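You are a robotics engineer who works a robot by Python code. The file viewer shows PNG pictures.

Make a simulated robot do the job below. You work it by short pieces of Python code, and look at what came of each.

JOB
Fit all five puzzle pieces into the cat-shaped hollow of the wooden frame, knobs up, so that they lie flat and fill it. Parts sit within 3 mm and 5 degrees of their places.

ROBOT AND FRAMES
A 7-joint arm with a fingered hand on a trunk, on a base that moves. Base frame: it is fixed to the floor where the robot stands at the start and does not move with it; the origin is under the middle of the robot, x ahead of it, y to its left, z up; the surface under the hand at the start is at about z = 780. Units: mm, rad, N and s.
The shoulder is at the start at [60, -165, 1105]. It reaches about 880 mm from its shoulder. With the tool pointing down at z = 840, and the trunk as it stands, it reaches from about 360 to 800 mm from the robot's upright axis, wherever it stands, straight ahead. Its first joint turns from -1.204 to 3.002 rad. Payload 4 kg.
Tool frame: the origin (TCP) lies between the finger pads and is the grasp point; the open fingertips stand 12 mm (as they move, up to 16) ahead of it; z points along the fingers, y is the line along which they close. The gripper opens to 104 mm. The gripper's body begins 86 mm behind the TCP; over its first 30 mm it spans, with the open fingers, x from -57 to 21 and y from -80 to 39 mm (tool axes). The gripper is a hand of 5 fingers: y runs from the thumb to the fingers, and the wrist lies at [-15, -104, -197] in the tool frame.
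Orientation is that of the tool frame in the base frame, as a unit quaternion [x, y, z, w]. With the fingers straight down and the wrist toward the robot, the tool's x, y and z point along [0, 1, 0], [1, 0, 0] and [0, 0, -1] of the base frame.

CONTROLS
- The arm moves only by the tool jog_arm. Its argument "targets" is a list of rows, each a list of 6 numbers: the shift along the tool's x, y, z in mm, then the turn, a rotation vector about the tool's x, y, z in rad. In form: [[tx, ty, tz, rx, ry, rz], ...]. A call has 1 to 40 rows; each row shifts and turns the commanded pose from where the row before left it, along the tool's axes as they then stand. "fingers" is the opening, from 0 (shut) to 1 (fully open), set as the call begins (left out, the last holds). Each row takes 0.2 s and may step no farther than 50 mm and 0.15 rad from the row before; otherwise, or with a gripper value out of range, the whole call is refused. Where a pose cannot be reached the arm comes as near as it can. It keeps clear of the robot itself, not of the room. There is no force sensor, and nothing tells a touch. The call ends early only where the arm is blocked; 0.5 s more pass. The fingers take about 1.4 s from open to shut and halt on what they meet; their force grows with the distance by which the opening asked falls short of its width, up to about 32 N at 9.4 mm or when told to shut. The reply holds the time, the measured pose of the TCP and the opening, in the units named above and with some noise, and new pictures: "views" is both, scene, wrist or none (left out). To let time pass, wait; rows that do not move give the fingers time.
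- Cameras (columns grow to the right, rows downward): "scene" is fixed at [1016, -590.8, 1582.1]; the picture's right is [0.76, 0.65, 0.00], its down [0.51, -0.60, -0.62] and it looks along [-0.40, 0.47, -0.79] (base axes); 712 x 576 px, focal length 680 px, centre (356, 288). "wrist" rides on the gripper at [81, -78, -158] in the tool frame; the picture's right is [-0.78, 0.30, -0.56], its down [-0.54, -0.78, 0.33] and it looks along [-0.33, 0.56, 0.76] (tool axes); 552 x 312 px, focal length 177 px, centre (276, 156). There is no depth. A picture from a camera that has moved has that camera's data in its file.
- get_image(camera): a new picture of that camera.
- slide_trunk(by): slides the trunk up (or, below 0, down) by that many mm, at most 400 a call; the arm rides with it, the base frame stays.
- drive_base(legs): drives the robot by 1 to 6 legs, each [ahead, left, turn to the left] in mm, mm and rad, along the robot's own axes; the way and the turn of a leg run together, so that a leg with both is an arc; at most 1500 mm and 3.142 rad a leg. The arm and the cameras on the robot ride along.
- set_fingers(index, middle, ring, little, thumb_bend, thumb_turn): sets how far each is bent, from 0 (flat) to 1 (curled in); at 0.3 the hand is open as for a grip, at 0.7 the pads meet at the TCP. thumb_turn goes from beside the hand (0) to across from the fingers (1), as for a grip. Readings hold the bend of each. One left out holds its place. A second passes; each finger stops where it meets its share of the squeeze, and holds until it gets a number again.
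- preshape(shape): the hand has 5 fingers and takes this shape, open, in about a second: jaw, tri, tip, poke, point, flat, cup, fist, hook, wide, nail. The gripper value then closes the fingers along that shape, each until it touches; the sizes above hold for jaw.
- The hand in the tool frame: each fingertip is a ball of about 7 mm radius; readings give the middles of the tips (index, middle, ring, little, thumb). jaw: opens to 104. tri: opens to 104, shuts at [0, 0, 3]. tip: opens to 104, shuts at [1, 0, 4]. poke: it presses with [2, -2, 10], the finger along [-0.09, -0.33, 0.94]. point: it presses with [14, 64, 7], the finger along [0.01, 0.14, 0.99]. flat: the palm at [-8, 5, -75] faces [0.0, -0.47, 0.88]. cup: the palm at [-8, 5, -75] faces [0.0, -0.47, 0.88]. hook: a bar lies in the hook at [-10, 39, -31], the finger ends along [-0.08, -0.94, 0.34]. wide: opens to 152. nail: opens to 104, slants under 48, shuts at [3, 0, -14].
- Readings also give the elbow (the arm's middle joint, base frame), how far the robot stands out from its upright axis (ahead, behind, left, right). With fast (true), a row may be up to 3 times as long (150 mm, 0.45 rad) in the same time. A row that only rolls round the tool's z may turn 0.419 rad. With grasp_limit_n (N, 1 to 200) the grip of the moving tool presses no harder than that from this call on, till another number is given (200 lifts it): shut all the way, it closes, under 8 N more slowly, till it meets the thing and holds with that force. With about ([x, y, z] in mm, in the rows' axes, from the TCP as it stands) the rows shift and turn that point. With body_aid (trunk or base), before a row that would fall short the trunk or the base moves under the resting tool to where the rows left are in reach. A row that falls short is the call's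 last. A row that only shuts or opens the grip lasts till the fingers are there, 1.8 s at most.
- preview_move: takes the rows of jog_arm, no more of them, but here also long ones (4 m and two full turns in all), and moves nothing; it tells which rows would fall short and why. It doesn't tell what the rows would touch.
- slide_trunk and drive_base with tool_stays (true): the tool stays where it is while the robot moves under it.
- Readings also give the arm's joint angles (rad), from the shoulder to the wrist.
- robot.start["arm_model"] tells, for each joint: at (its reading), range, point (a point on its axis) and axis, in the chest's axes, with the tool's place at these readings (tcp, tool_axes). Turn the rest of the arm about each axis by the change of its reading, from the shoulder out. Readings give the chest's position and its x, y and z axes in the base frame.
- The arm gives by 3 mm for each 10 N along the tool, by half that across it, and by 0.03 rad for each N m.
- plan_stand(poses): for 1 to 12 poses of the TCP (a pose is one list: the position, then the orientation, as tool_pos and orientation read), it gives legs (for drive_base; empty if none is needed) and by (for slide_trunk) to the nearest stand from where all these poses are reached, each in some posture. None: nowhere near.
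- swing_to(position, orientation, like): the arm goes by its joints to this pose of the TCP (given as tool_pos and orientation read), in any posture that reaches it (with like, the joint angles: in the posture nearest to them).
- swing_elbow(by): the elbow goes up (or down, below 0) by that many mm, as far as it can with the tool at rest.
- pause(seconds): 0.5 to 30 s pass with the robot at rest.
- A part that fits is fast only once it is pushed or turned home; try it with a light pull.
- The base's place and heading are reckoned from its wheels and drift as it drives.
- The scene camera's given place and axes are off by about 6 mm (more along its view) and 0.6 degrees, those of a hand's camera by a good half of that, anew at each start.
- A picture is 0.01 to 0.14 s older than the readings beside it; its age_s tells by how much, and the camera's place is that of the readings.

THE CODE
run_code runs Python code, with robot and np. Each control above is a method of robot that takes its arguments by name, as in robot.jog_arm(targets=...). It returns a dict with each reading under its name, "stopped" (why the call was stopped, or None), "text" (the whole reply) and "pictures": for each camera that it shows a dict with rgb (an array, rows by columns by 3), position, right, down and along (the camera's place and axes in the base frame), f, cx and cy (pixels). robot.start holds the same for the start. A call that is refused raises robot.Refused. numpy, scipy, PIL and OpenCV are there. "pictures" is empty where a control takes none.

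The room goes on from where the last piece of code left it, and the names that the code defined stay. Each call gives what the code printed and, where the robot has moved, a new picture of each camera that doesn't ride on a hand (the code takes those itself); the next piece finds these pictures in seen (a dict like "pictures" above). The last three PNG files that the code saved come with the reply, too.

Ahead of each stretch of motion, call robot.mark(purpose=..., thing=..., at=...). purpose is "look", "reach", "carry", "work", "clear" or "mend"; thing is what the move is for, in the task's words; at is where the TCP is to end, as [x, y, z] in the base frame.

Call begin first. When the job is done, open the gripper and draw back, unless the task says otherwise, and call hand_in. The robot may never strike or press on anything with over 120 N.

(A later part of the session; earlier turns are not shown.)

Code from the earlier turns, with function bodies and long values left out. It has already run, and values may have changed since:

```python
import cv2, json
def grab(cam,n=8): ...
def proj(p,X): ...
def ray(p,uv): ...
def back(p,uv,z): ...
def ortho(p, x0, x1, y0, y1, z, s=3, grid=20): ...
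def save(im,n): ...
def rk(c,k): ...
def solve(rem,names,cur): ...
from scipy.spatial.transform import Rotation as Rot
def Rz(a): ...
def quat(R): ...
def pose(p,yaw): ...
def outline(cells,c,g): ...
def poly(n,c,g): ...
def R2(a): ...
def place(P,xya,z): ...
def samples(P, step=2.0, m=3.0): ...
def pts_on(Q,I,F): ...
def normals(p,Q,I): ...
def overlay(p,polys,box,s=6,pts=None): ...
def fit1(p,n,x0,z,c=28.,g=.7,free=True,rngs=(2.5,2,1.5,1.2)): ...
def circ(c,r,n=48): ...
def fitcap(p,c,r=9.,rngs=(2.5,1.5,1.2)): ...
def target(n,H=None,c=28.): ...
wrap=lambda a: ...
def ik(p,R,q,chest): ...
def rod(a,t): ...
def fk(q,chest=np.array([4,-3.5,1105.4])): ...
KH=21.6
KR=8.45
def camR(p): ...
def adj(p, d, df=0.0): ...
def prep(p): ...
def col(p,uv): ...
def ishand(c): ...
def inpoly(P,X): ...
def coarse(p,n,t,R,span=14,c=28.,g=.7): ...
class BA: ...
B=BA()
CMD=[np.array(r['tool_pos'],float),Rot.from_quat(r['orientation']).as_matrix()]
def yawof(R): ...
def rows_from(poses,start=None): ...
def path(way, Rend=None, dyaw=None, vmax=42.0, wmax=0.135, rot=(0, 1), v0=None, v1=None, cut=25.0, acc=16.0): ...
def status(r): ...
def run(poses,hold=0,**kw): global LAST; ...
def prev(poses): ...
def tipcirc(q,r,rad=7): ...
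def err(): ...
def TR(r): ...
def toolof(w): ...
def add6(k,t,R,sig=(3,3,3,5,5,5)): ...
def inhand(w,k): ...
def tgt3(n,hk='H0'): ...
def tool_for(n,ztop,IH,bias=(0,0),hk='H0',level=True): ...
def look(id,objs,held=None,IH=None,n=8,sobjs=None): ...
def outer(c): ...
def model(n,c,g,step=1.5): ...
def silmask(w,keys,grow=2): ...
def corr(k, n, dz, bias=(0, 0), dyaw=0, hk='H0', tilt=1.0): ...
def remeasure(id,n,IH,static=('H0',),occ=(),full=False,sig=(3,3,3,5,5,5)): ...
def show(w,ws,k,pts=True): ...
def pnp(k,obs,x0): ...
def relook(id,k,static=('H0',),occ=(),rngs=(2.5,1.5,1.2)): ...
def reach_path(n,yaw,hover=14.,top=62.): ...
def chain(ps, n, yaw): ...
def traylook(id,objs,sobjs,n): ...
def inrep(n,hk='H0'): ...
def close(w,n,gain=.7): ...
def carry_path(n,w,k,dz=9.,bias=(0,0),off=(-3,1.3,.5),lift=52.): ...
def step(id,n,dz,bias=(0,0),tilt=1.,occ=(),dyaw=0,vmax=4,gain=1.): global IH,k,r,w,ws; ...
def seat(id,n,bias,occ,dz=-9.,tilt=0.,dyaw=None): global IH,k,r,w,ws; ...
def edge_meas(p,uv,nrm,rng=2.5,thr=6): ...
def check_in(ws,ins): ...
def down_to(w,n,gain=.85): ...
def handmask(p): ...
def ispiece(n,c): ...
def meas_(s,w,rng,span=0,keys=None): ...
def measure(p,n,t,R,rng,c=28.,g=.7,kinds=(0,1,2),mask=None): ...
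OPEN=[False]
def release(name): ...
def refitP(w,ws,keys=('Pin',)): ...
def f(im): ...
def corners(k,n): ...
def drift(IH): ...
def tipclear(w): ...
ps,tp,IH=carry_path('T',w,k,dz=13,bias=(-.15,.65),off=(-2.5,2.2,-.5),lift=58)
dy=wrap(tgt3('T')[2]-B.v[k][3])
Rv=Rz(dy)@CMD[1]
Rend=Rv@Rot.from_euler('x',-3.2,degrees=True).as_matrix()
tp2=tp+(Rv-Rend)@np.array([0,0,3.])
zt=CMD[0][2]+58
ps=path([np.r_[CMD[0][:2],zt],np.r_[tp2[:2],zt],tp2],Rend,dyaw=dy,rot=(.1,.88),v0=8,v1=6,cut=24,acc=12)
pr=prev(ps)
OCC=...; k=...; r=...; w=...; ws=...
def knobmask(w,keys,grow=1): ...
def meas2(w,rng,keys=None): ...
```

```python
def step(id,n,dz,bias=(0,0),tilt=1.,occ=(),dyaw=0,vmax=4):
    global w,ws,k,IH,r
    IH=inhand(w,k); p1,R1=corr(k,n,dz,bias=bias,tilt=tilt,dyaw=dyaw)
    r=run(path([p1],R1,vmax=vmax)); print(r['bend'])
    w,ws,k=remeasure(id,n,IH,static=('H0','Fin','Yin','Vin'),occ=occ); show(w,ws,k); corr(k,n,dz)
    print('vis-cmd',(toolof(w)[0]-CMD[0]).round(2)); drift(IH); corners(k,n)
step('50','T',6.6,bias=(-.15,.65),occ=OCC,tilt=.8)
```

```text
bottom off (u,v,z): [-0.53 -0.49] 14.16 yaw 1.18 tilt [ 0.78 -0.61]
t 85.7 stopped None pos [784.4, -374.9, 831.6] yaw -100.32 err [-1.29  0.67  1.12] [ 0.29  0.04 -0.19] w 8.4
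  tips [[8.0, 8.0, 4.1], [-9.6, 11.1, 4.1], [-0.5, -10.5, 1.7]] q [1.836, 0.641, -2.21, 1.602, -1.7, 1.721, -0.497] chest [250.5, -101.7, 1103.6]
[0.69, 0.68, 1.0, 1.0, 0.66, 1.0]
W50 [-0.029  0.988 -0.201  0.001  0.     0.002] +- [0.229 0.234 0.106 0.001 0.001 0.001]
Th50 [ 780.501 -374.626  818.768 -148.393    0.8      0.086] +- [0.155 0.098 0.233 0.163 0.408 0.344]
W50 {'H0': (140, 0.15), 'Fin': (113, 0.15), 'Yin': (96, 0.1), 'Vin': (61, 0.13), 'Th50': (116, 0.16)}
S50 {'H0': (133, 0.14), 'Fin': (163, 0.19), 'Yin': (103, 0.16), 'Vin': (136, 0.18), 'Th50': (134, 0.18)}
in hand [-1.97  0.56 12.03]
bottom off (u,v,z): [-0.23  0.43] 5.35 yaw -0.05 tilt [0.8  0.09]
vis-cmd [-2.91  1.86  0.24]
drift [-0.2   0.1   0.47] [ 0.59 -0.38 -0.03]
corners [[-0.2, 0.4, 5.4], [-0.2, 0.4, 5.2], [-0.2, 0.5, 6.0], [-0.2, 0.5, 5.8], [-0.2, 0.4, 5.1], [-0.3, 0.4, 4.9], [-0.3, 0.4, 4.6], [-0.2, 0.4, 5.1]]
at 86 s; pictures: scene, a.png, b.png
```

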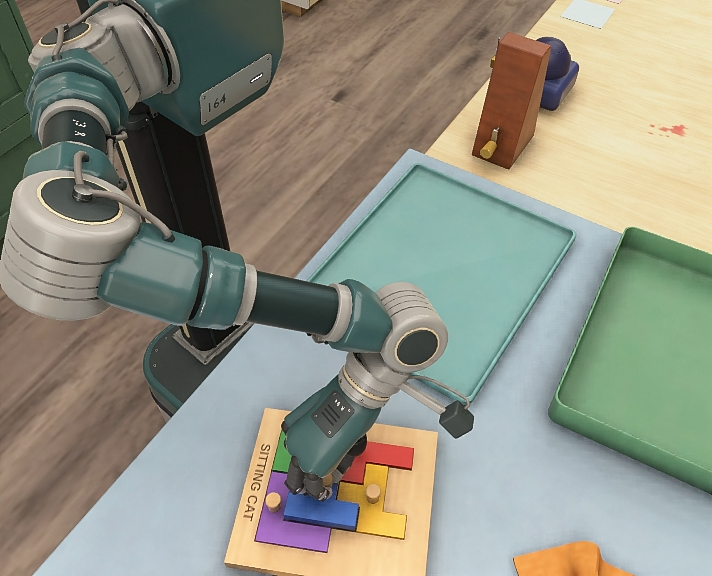

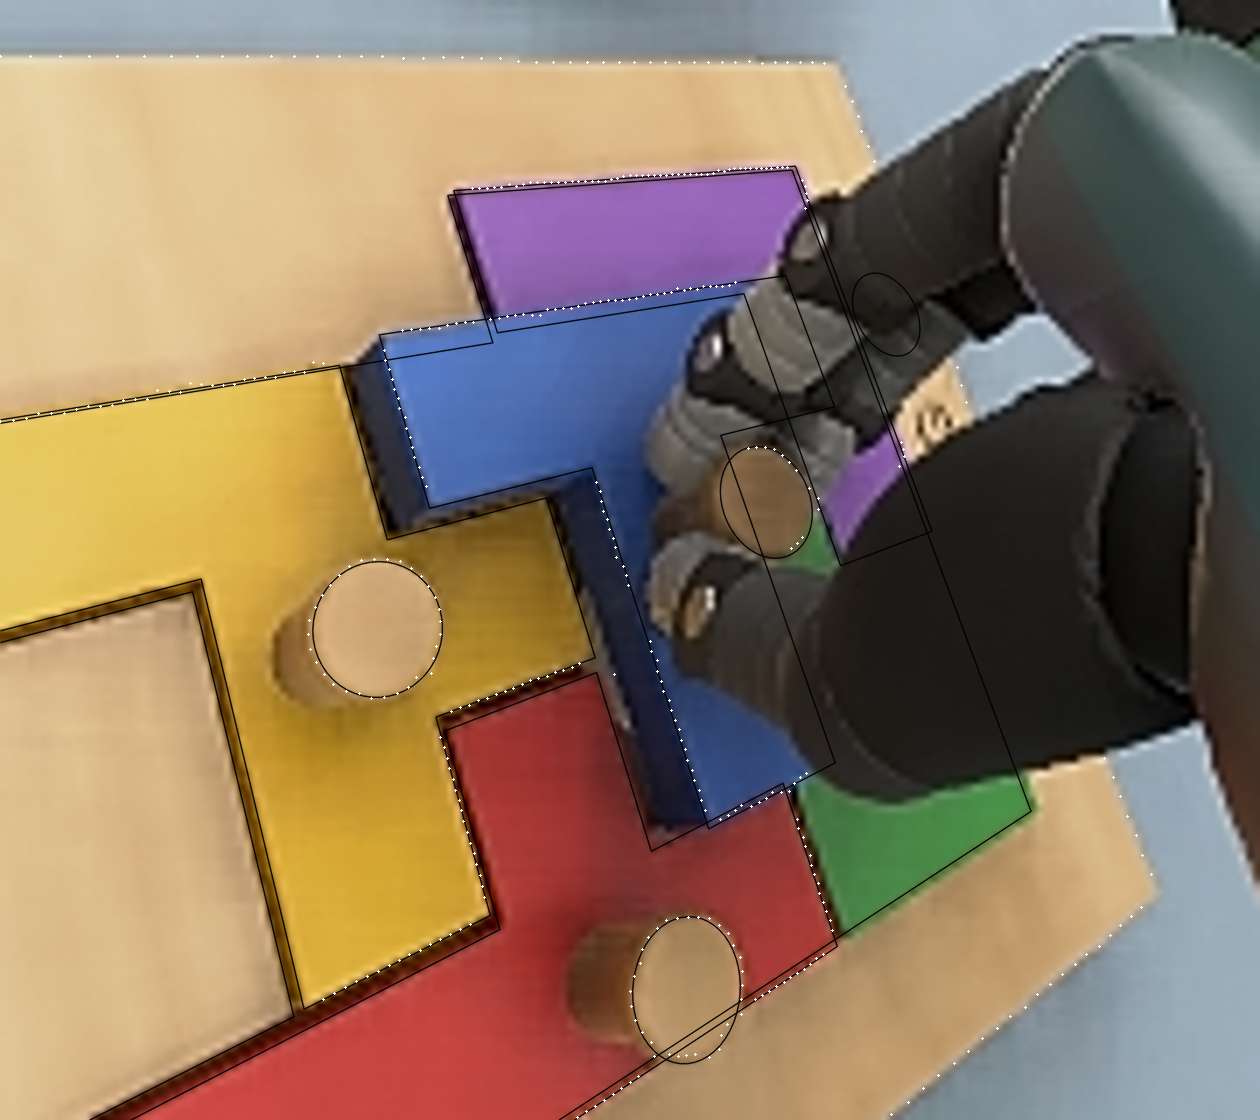

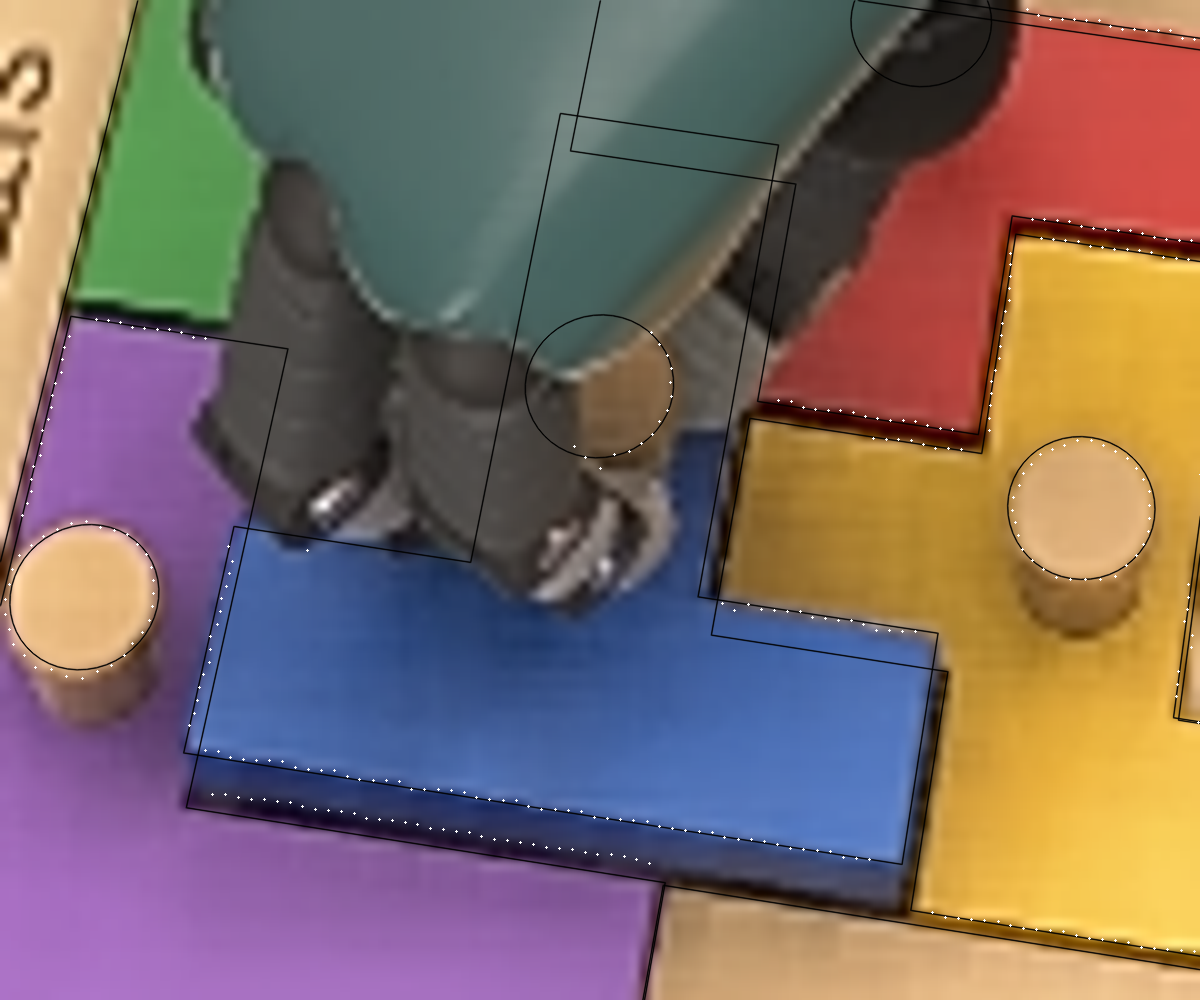

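```python
step('51','T',-3.0,bias=(-.15,.65),occ=OCC,tilt=0.,dyaw=0,vmax=3)
```

```text
bottom off (u,v,z): [-0.23  0.43] 5.35 yaw -0.05 tilt [0.8  0.09]
t 86.8 stopped None pos [783.3, -375.4, 822.0] yaw -100.32 err [-2.62  0.12 -0.13] [ 0.3   0.15 -0.25] w 8.3
  tips [[9.4, 8.1, 4.1], [-9.3, 10.8, 3.2], [-0.5, -10.5, 1.7]] q [1.819, 0.635, -2.211, 1.593, -1.707, 1.71, -0.49] chest [250.4, -101.7, 1103.6]
[0.7, 0.68, 1.0, 1.0, 0.66, 1.0]
W51 [ 0.964  1.417 -1.372 -0.003 -0.001 -0.   ] +- [0.221 0.234 0.099 0.001 0.001 0.001]
Th51 [ 780.468 -374.064  811.807 -147.716   -1.135    0.508] +- [0.162 0.127 0.266 0.203 0.489 0.407]
W51 {'H0': (139, 0.12), 'Fin': (106, 0.34), 'Yin': (95, 0.19), 'Vin': (64, 0.16), 'Th51': (116, 0.23)}
S51 {'H0': (134, 0.14), 'Fin': (168, 0.33), 'Yin': (103, 0.18), 'Vin': (137, 0.18), 'Th51': (111, 0.24)}
in hand [-1.83  0.77 11.57]
bottom off (u,v,z): [-0.43  0.41] -1.61 yaw 0.62 tilt [-1.14  0.51]
vis-cmd [-3.25  2.56  1.15]
drift [ 0.14  0.2  -0.46] [-2.03  0.1  -0.72]
corners [[-0.9, 0.6, -2.2], [-0.6, 0.6, -1.7], [-0.6, -0.0, -2.3], [-0.3, -0.0, -1.9], [-0.3, 0.6, -1.2], [0.0, 0.6, -0.7], [0.0, 0.9, -0.4], [-0.9, 0.9, -1.9]]
at 87 s; pictures: scene, a.png, b.png
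```

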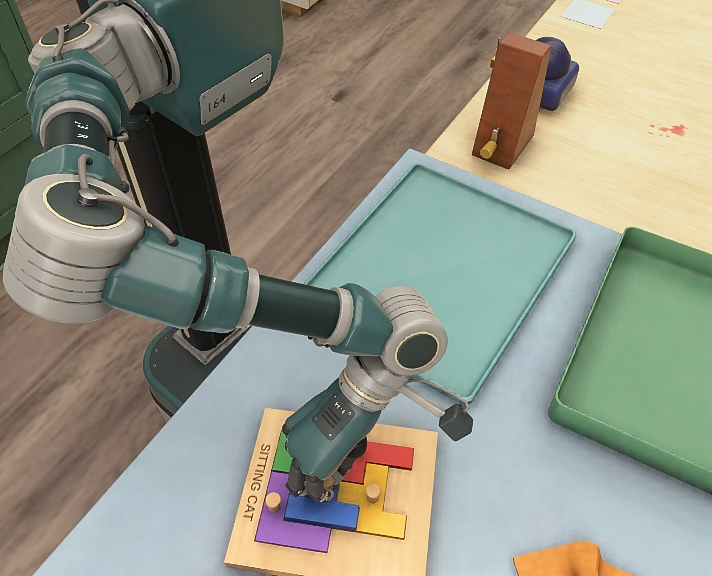

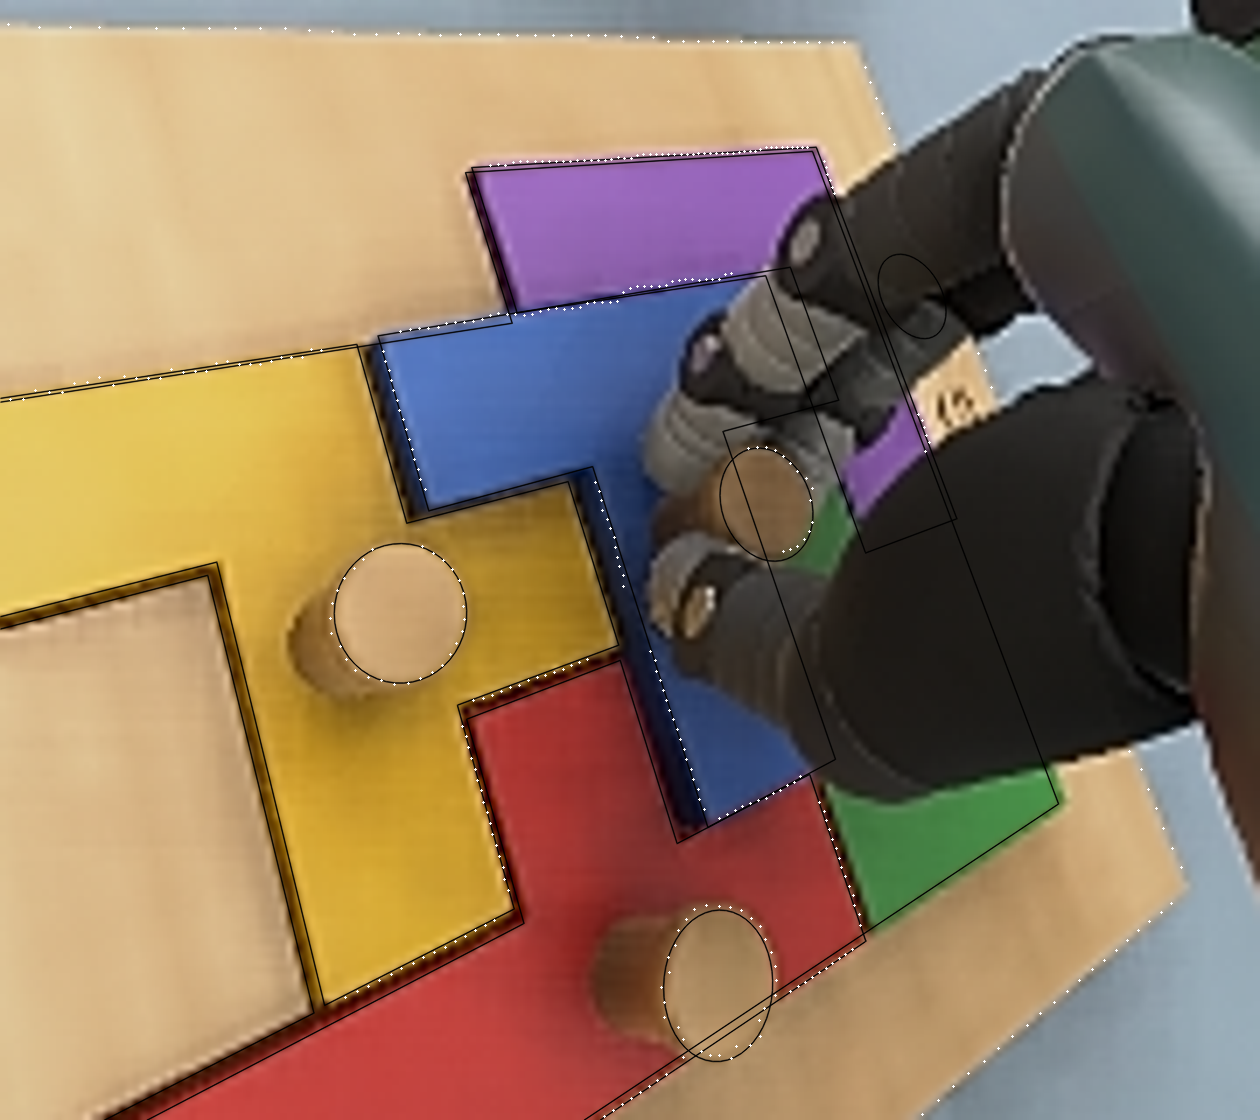

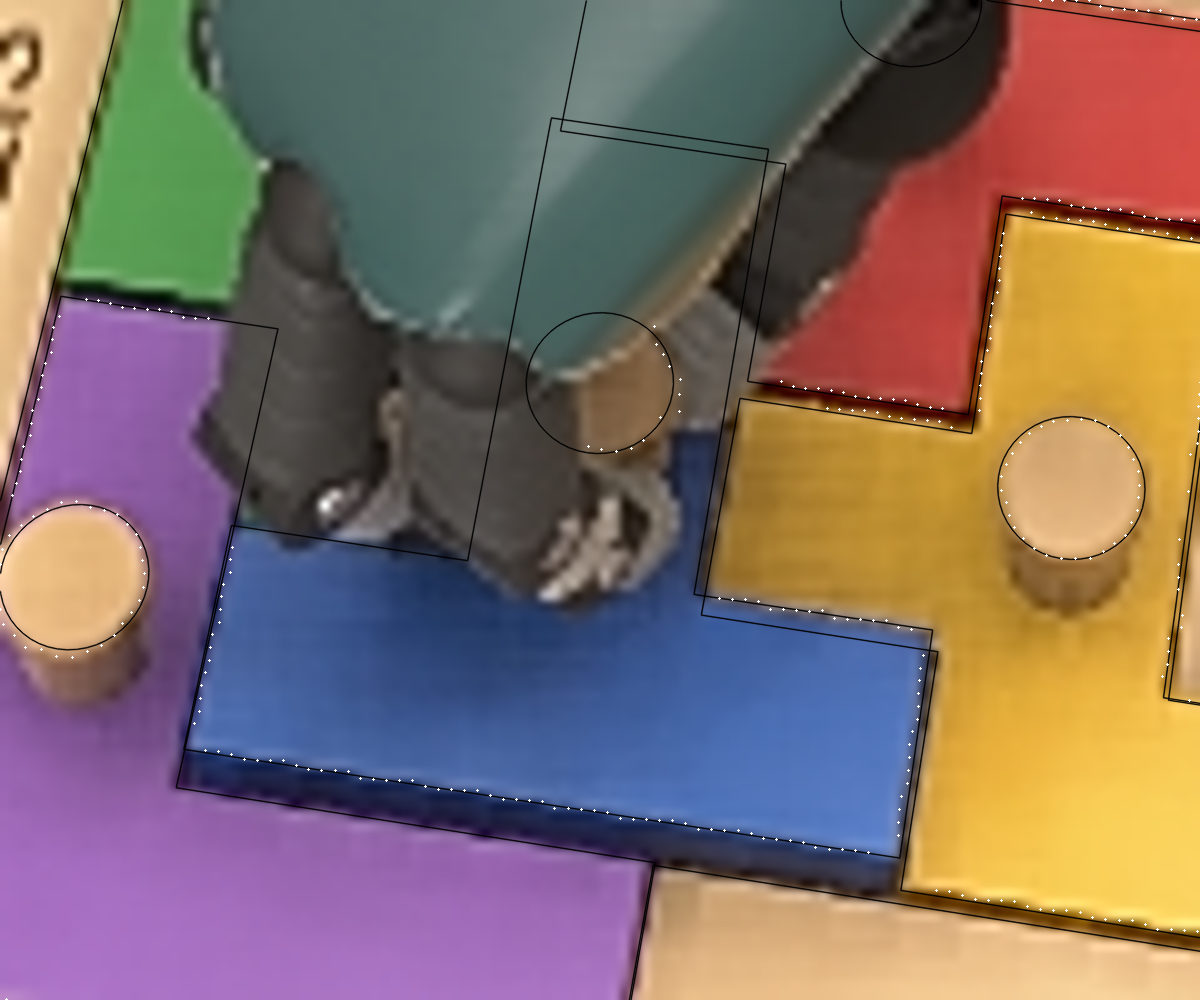

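```python
seat('52','T',(-.15,.6),OCC,dz=-9.5,tilt=0,dyaw=0.)
```

```text
bottom off (u,v,z): [-0.43  0.41] -1.61 yaw 0.62 tilt [-1.14  0.51]
t 87.9 stopped None pos [785.7, -374.8, 816.6] yaw -100.68 err [-0.5   0.91  2.36] [-0.08 -0.27  0.05] w 9.1
  tips [[8.3, 8.9, 4.6], [-9.5, 10.6, 4.0], [-1.1, -12.3, 2.5]] q [1.803, 0.628, -2.215, 1.581, -1.712, 1.703, -0.478] chest [250.3, -100.6, 1103.4]
[0.7, 0.67, 1.0, 1.0, 0.66, 1.0]
W52 [ 0.259  1.11  -0.997 -0.002  0.001 -0.001] +- [0.298 0.315 0.115 0.001 0.001 0.001]
Th52 [ 781.677 -374.111  805.427 -148.274   -0.291    0.021] +- [0.165 0.121 0.344 0.206 0.455 0.511]
W52 {'H0': (138, 0.09), 'Th52': (72, 0.12)}
S52 {'H0': (134, 0.14), 'Th52': (100, 0.11)}
in hand [-1.55 -0.08 10.95]
bottom off (u,v,z): [0.15 1.6 ] -7.99 yaw 0.06 tilt [-0.29  0.02]
vis-cmd [-2.82  1.92  2.11]
at 88 s; pictures: scene, a.png, b.png
```

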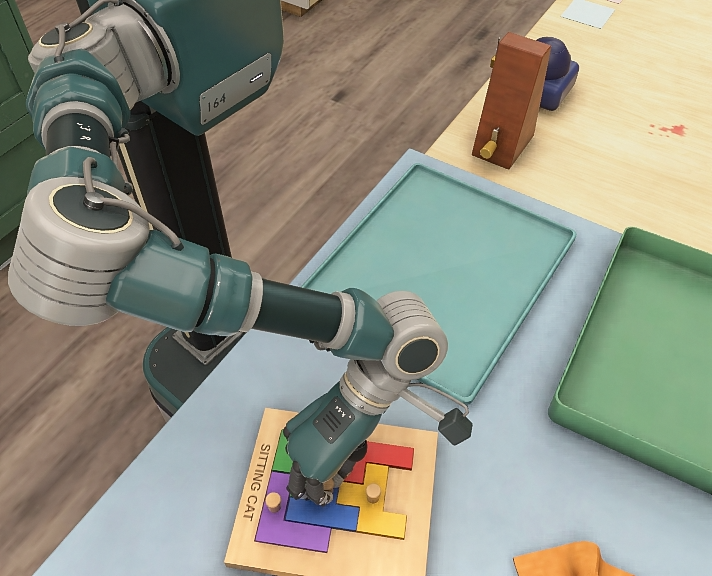

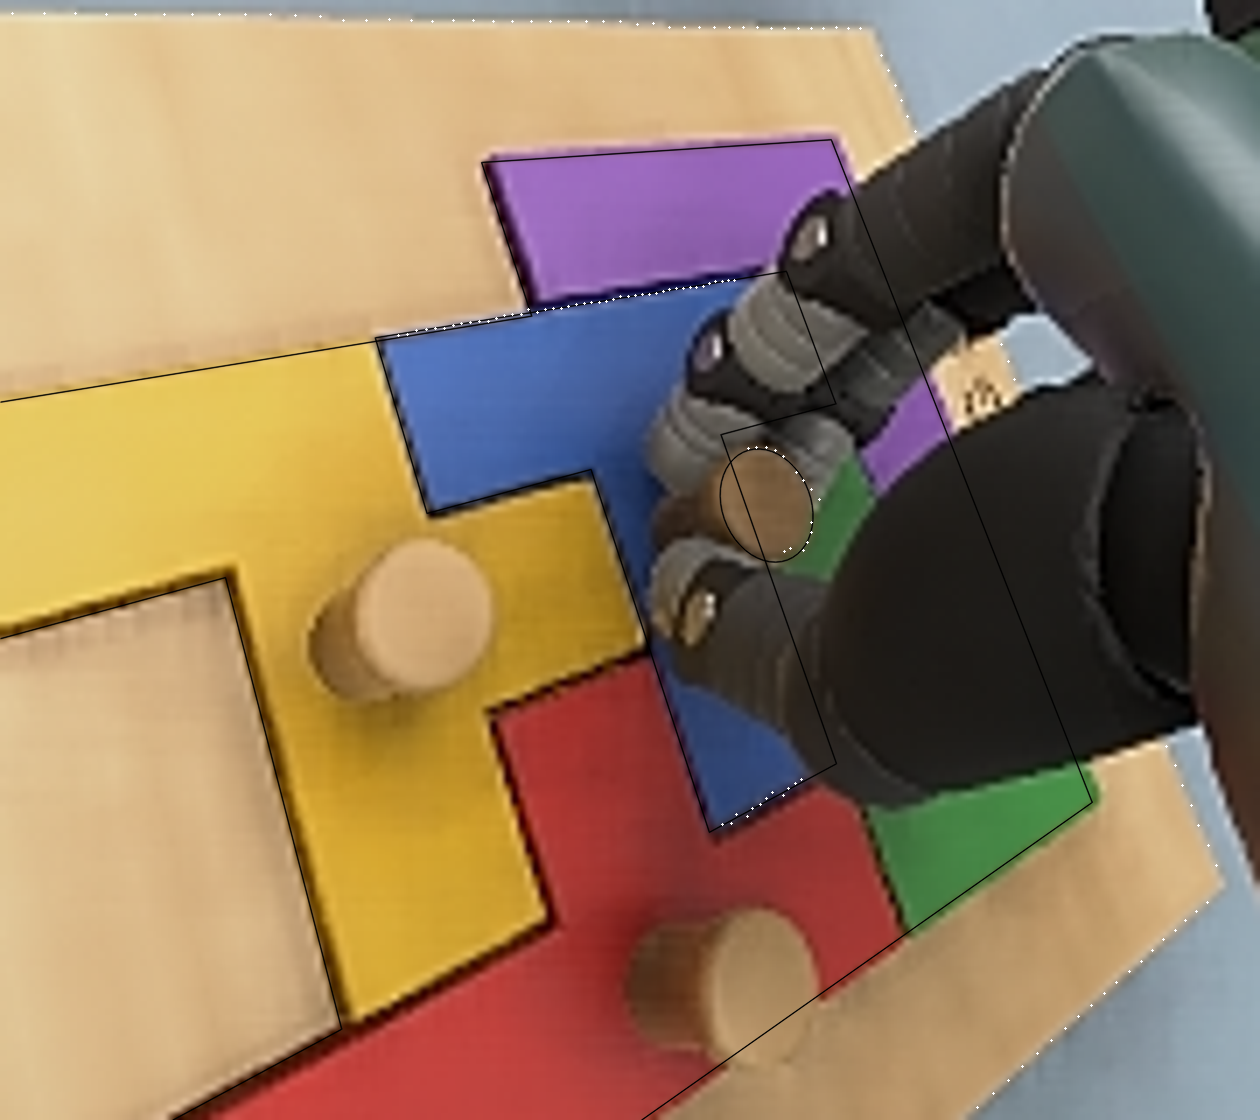

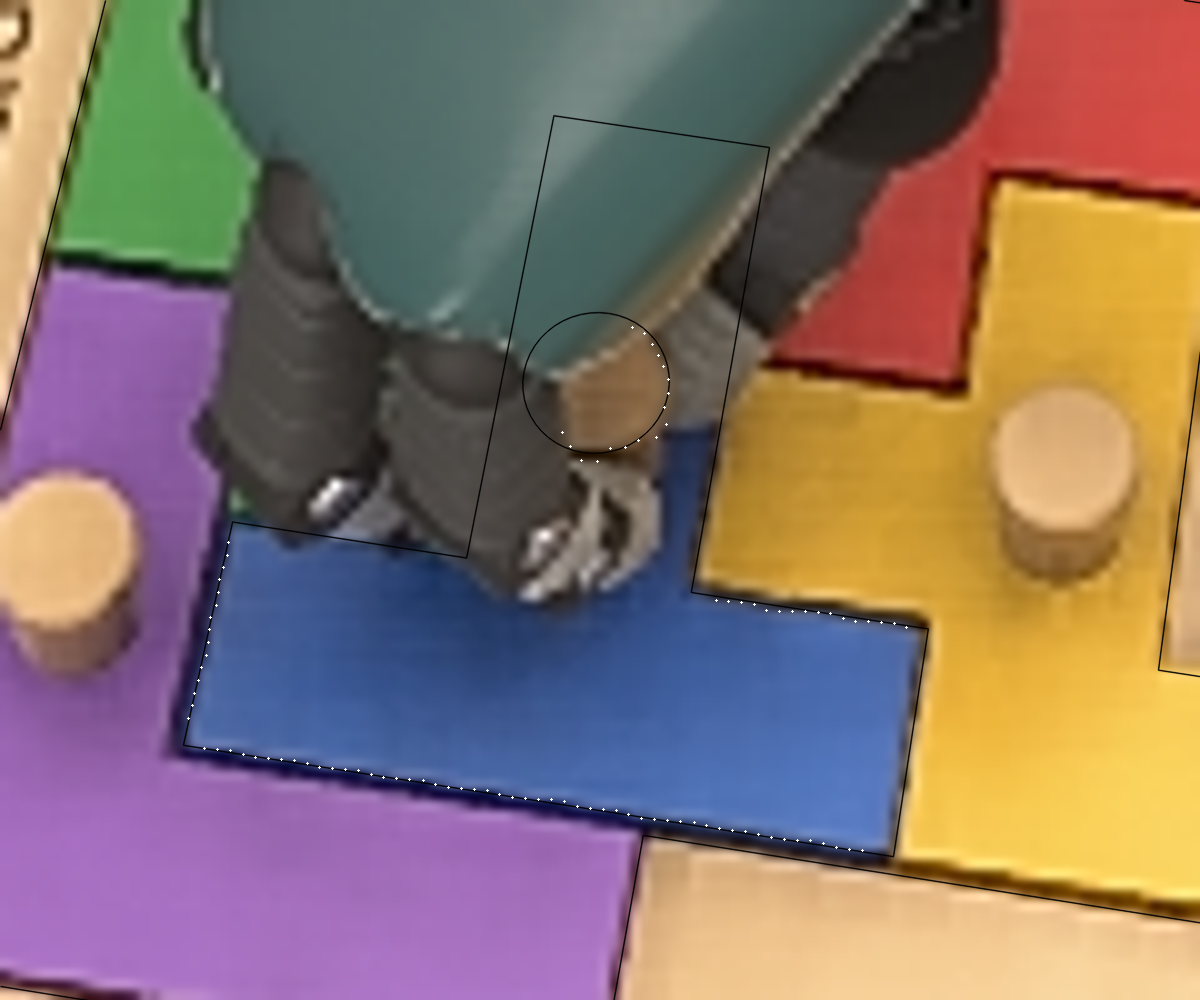

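```python
print(CMD)
print(tipclear(w))
```

```text
[array([ 786.20044238, -375.71278882,  814.24348507]), array([[ 0.98248988, -0.18533745, -0.01907005],
       [-0.18620017, -0.98033048, -0.06543434],
       [-0.00656751,  0.06783942, -0.99767464]])]
index 1.78 | middle 1.89 | thumb -0.21 | thumb shut 1.27 | 3.8
None
at 88 s; pictures: none, as the robot has not moved
```

```python
p0=CMD[0].copy()
goal=np.array([730.,-290.,960.])
robot.mark(purpose='clear',thing='blue puzzle piece',at=goal.tolist())
run([(CMD[0]+[0,0,1.4],CMD[1])],hold=4,fingers=.18)
base=CMD[0].copy(); Rk=CMD[1].copy()
pre=[(base+[0,0,z],Rk.copy()) for z in (1.5,3.5,8.,16.,28.,44.)]
run(pre,fingers=.33)
P=path([base+[0,0,85.],goal],vmax=40,v0=20,cut=30)
run(P,fingers=.7)
OPEN[0]=True
im=robot.get_image(camera='wrist')['pictures']['wrist']['rgb']
from PIL import Image
Image.fromarray(im).resize((1104,624),Image.LANCZOS).save('a.png')
```

```text
t 89.4 stopped None pos [786.0, -374.8, 816.1] yaw -100.78 err [-0.2   0.91  0.46] [ 0.16 -0.07 -0.07] w 17.9
  tips [[8.6, 16.3, 3.6], [-8.9, 15.5, 3.8], [-0.5, -17.2, 2.6]] q [1.803, 0.628, -2.215, 1.581, -1.714, 1.702, -0.478] chest [250.8, -100.7, 1103.3]
t 91.2 stopped None pos [782.8, -376.2, 862.3] yaw -100.78 err [-3.4  -0.49  2.66] [ 0.16 -0.07 -0.07] w 33.7
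  tips [[7.9, 23.9, 3.9], [-9.1, 24.5, 3.8], [0.7, -24.9, 3.6]] q [1.885, 0.654, -2.189, 1.618, -1.679, 1.773, -0.513] chest [251.3, -102.1, 1104.3]
t 92.7 stopped None pos [727.8, -290.3, 960.7] yaw -100.79 err [-2.2 -0.3  0.7] [-0.07 -0.16 -0.07] w 74.0
  tips [[9.2, 43.4, 4.6], [-7.8, 43.2, 3.3], [0.0, -45.7, 2.4]] q [2.129, 0.532, -2.161, 1.812, -1.372, 1.895, -0.325] chest [250.6, -101.0, 1105.4]
at 93 s; pictures: scene, a.png
```

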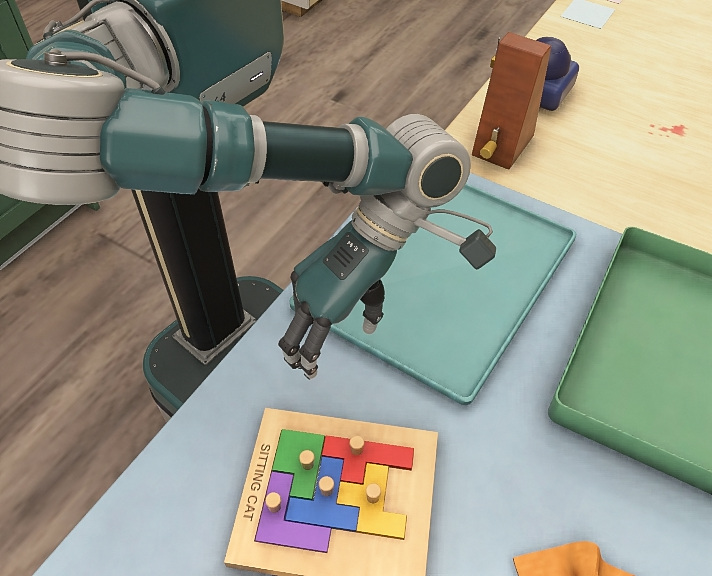

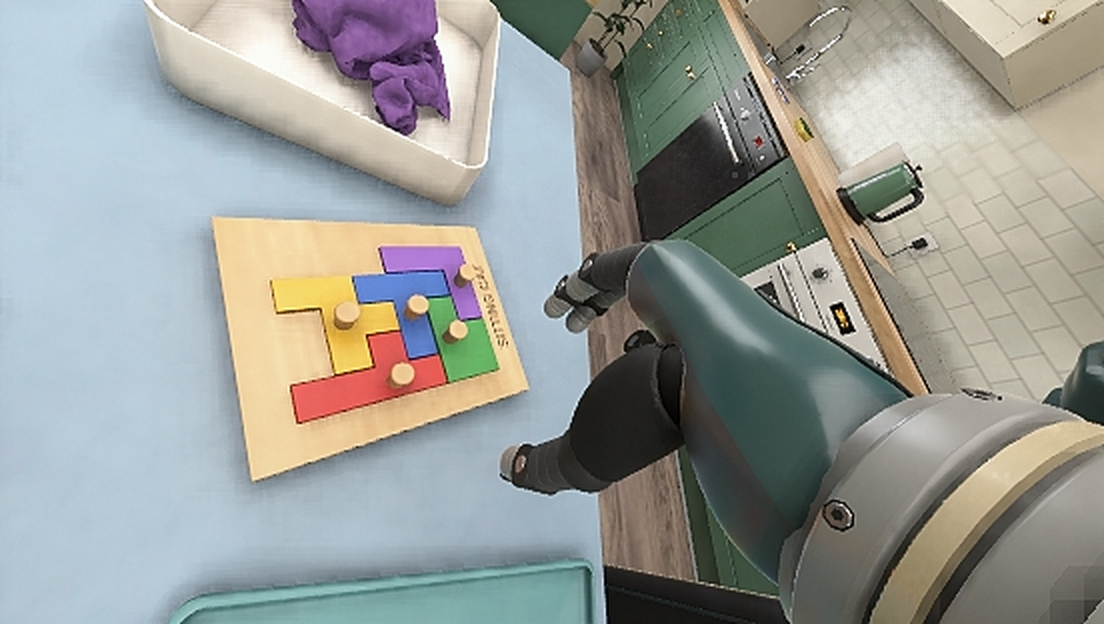

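```python
w,ws=look('fin',['H0'])
B.add('Tin',tgt3('T'),[3,3,5])
check_in(ws,'FYPVT')
s=robot.get_image(camera='scene')['pictures']['scene']['rgb']
Image.fromarray(s[395:576,210:450]).resize((1200,905),Image.LANCZOS).save('a.png')
```

```text
Fin [ 827.953 -345.227  -58.391] +- [0.084 0.078 0.145]
Yin [ 774.948 -311.662   31.664] +- [0.098 0.093 0.13 ]
Pin [ 741.81  -364.752  122.021] +- [0.122 0.106 0.258]
Vin [ 748.448 -427.452  121.746] +- [0.103 0.102 0.145]
Tin [ 781.426 -373.91   211.57 ] +- [0.102 0.085 0.159]
Sfin {'H0': (161, 0.14), 'Fin': (219, 0.19), 'Yin': (201, 0.17), 'Pin': (141, 0.2), 'Vin': (176, 0.14), 'Tin': (170, 0.12)}
F off (u,v) [-0.19  0.4 ] yaw -0.05
Y off (u,v) [-0.8   0.79] yaw 0.0
P off (u,v) [-0.9  0.5] yaw 0.36
V off (u,v) [0.17 1.13] yaw 0.08
T off (u,v) [-0.2   1.53] yaw -0.09
frame moved [-0.03  0.1   0.02]
at 93 s; pictures: b.png, c.png, a.png
```

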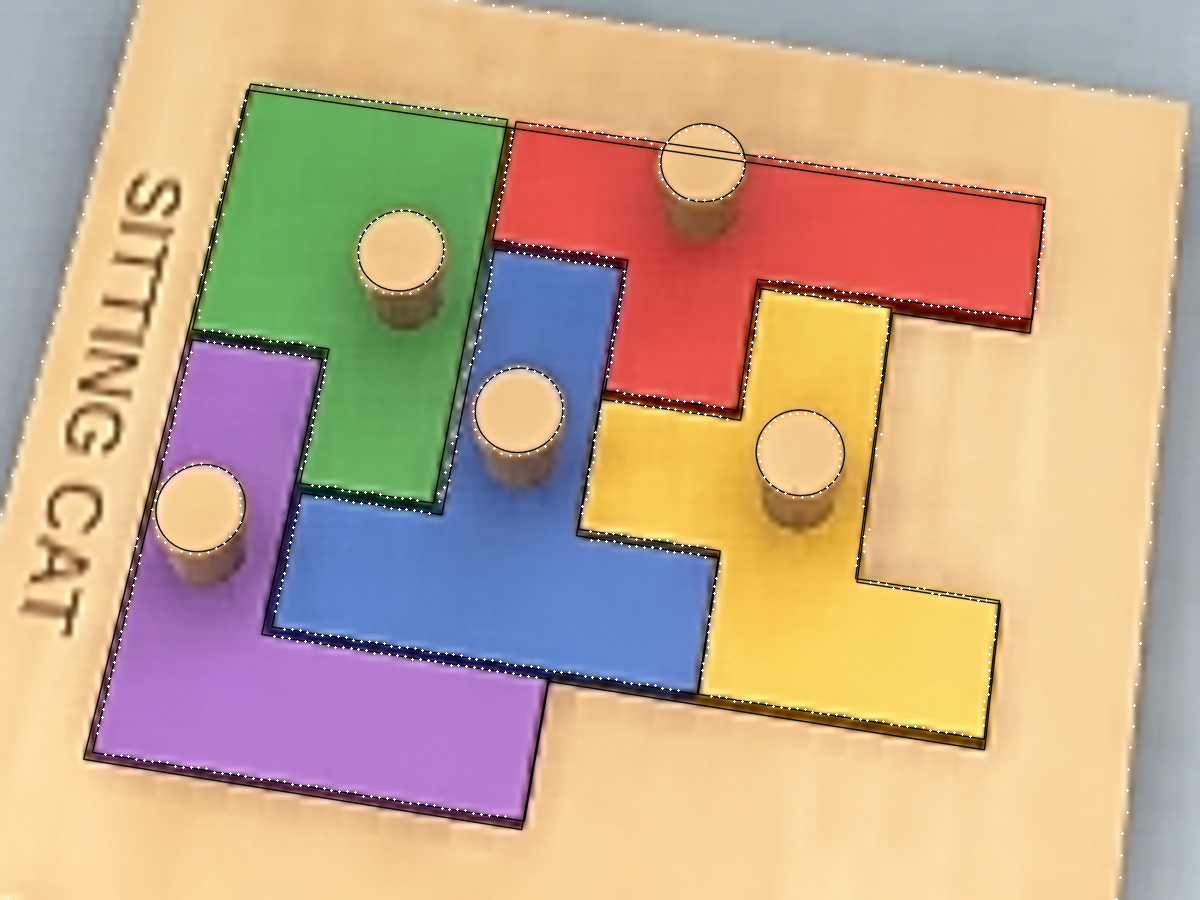

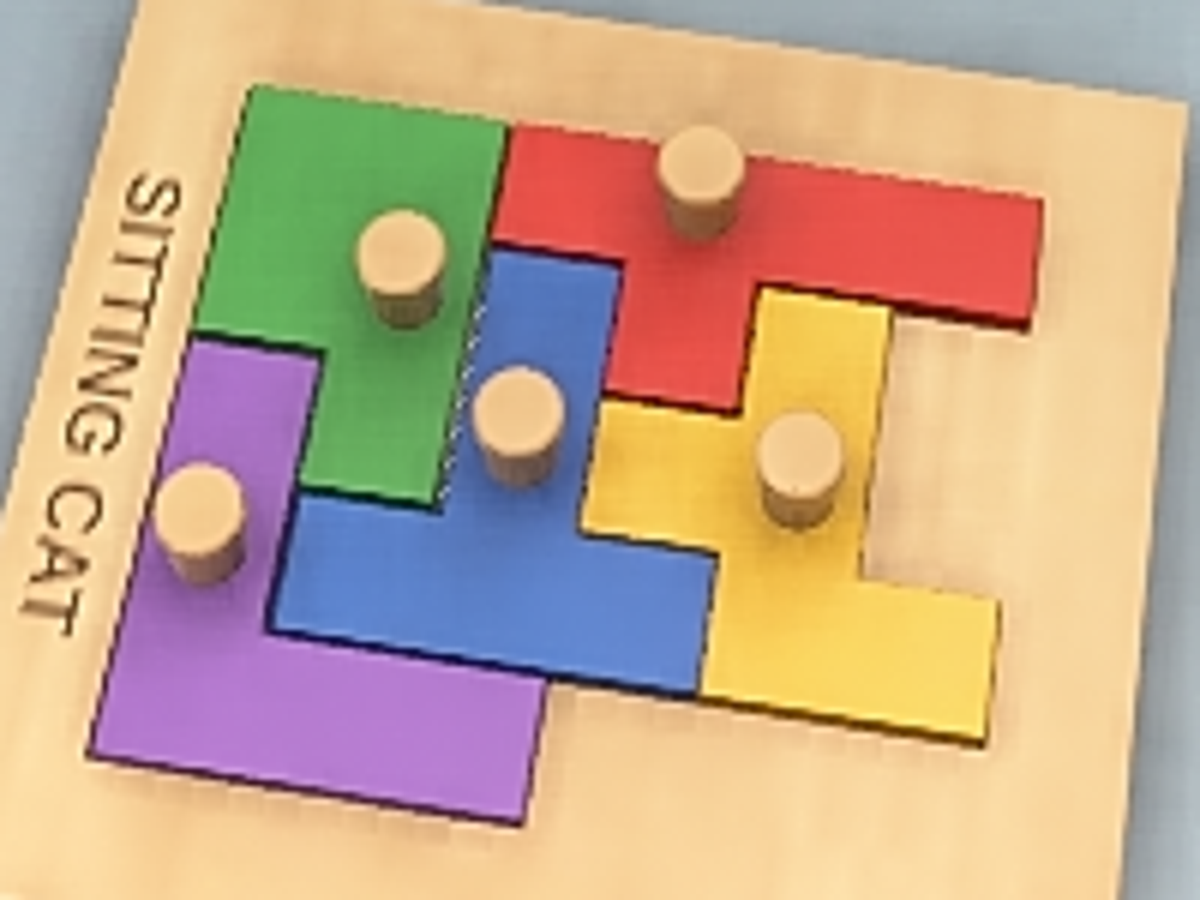

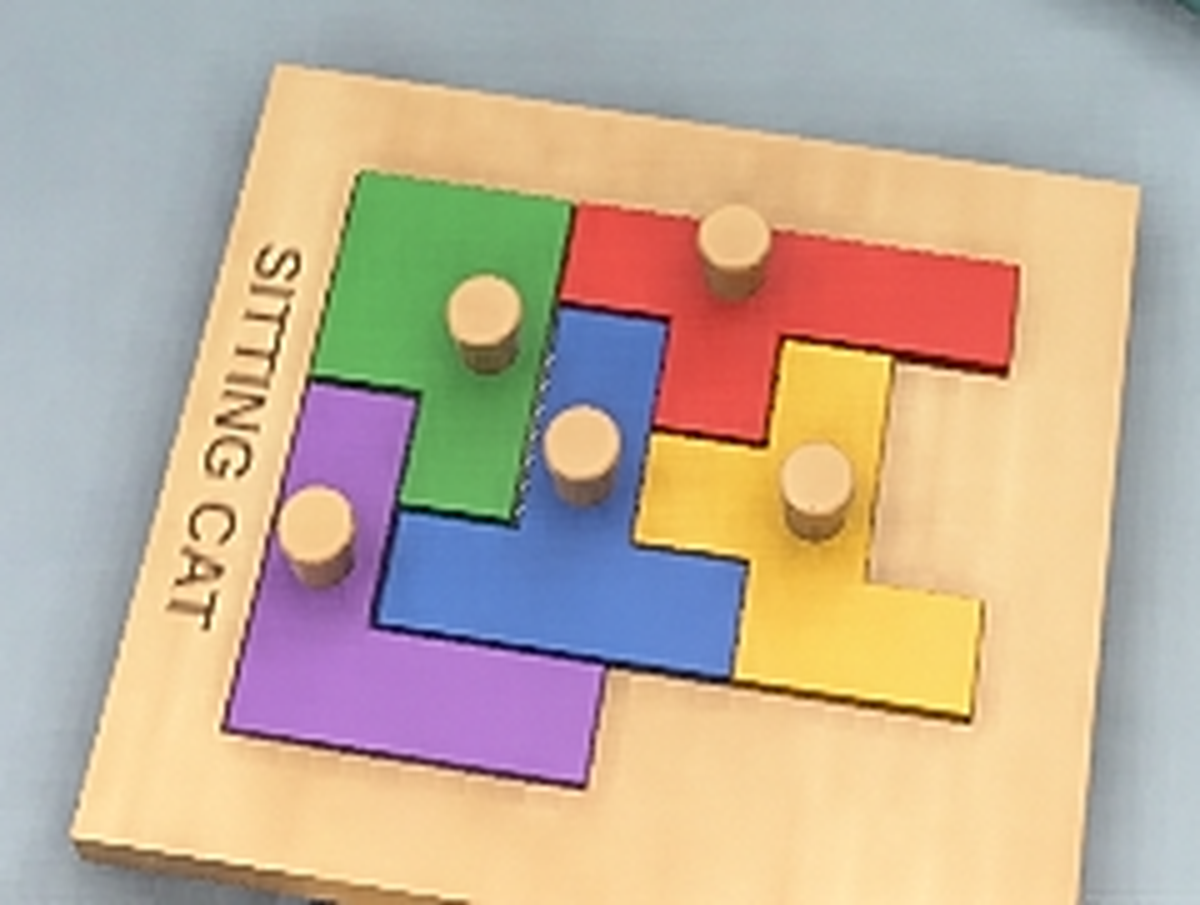

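Request:
hand_in()

```text
Handed in.
```

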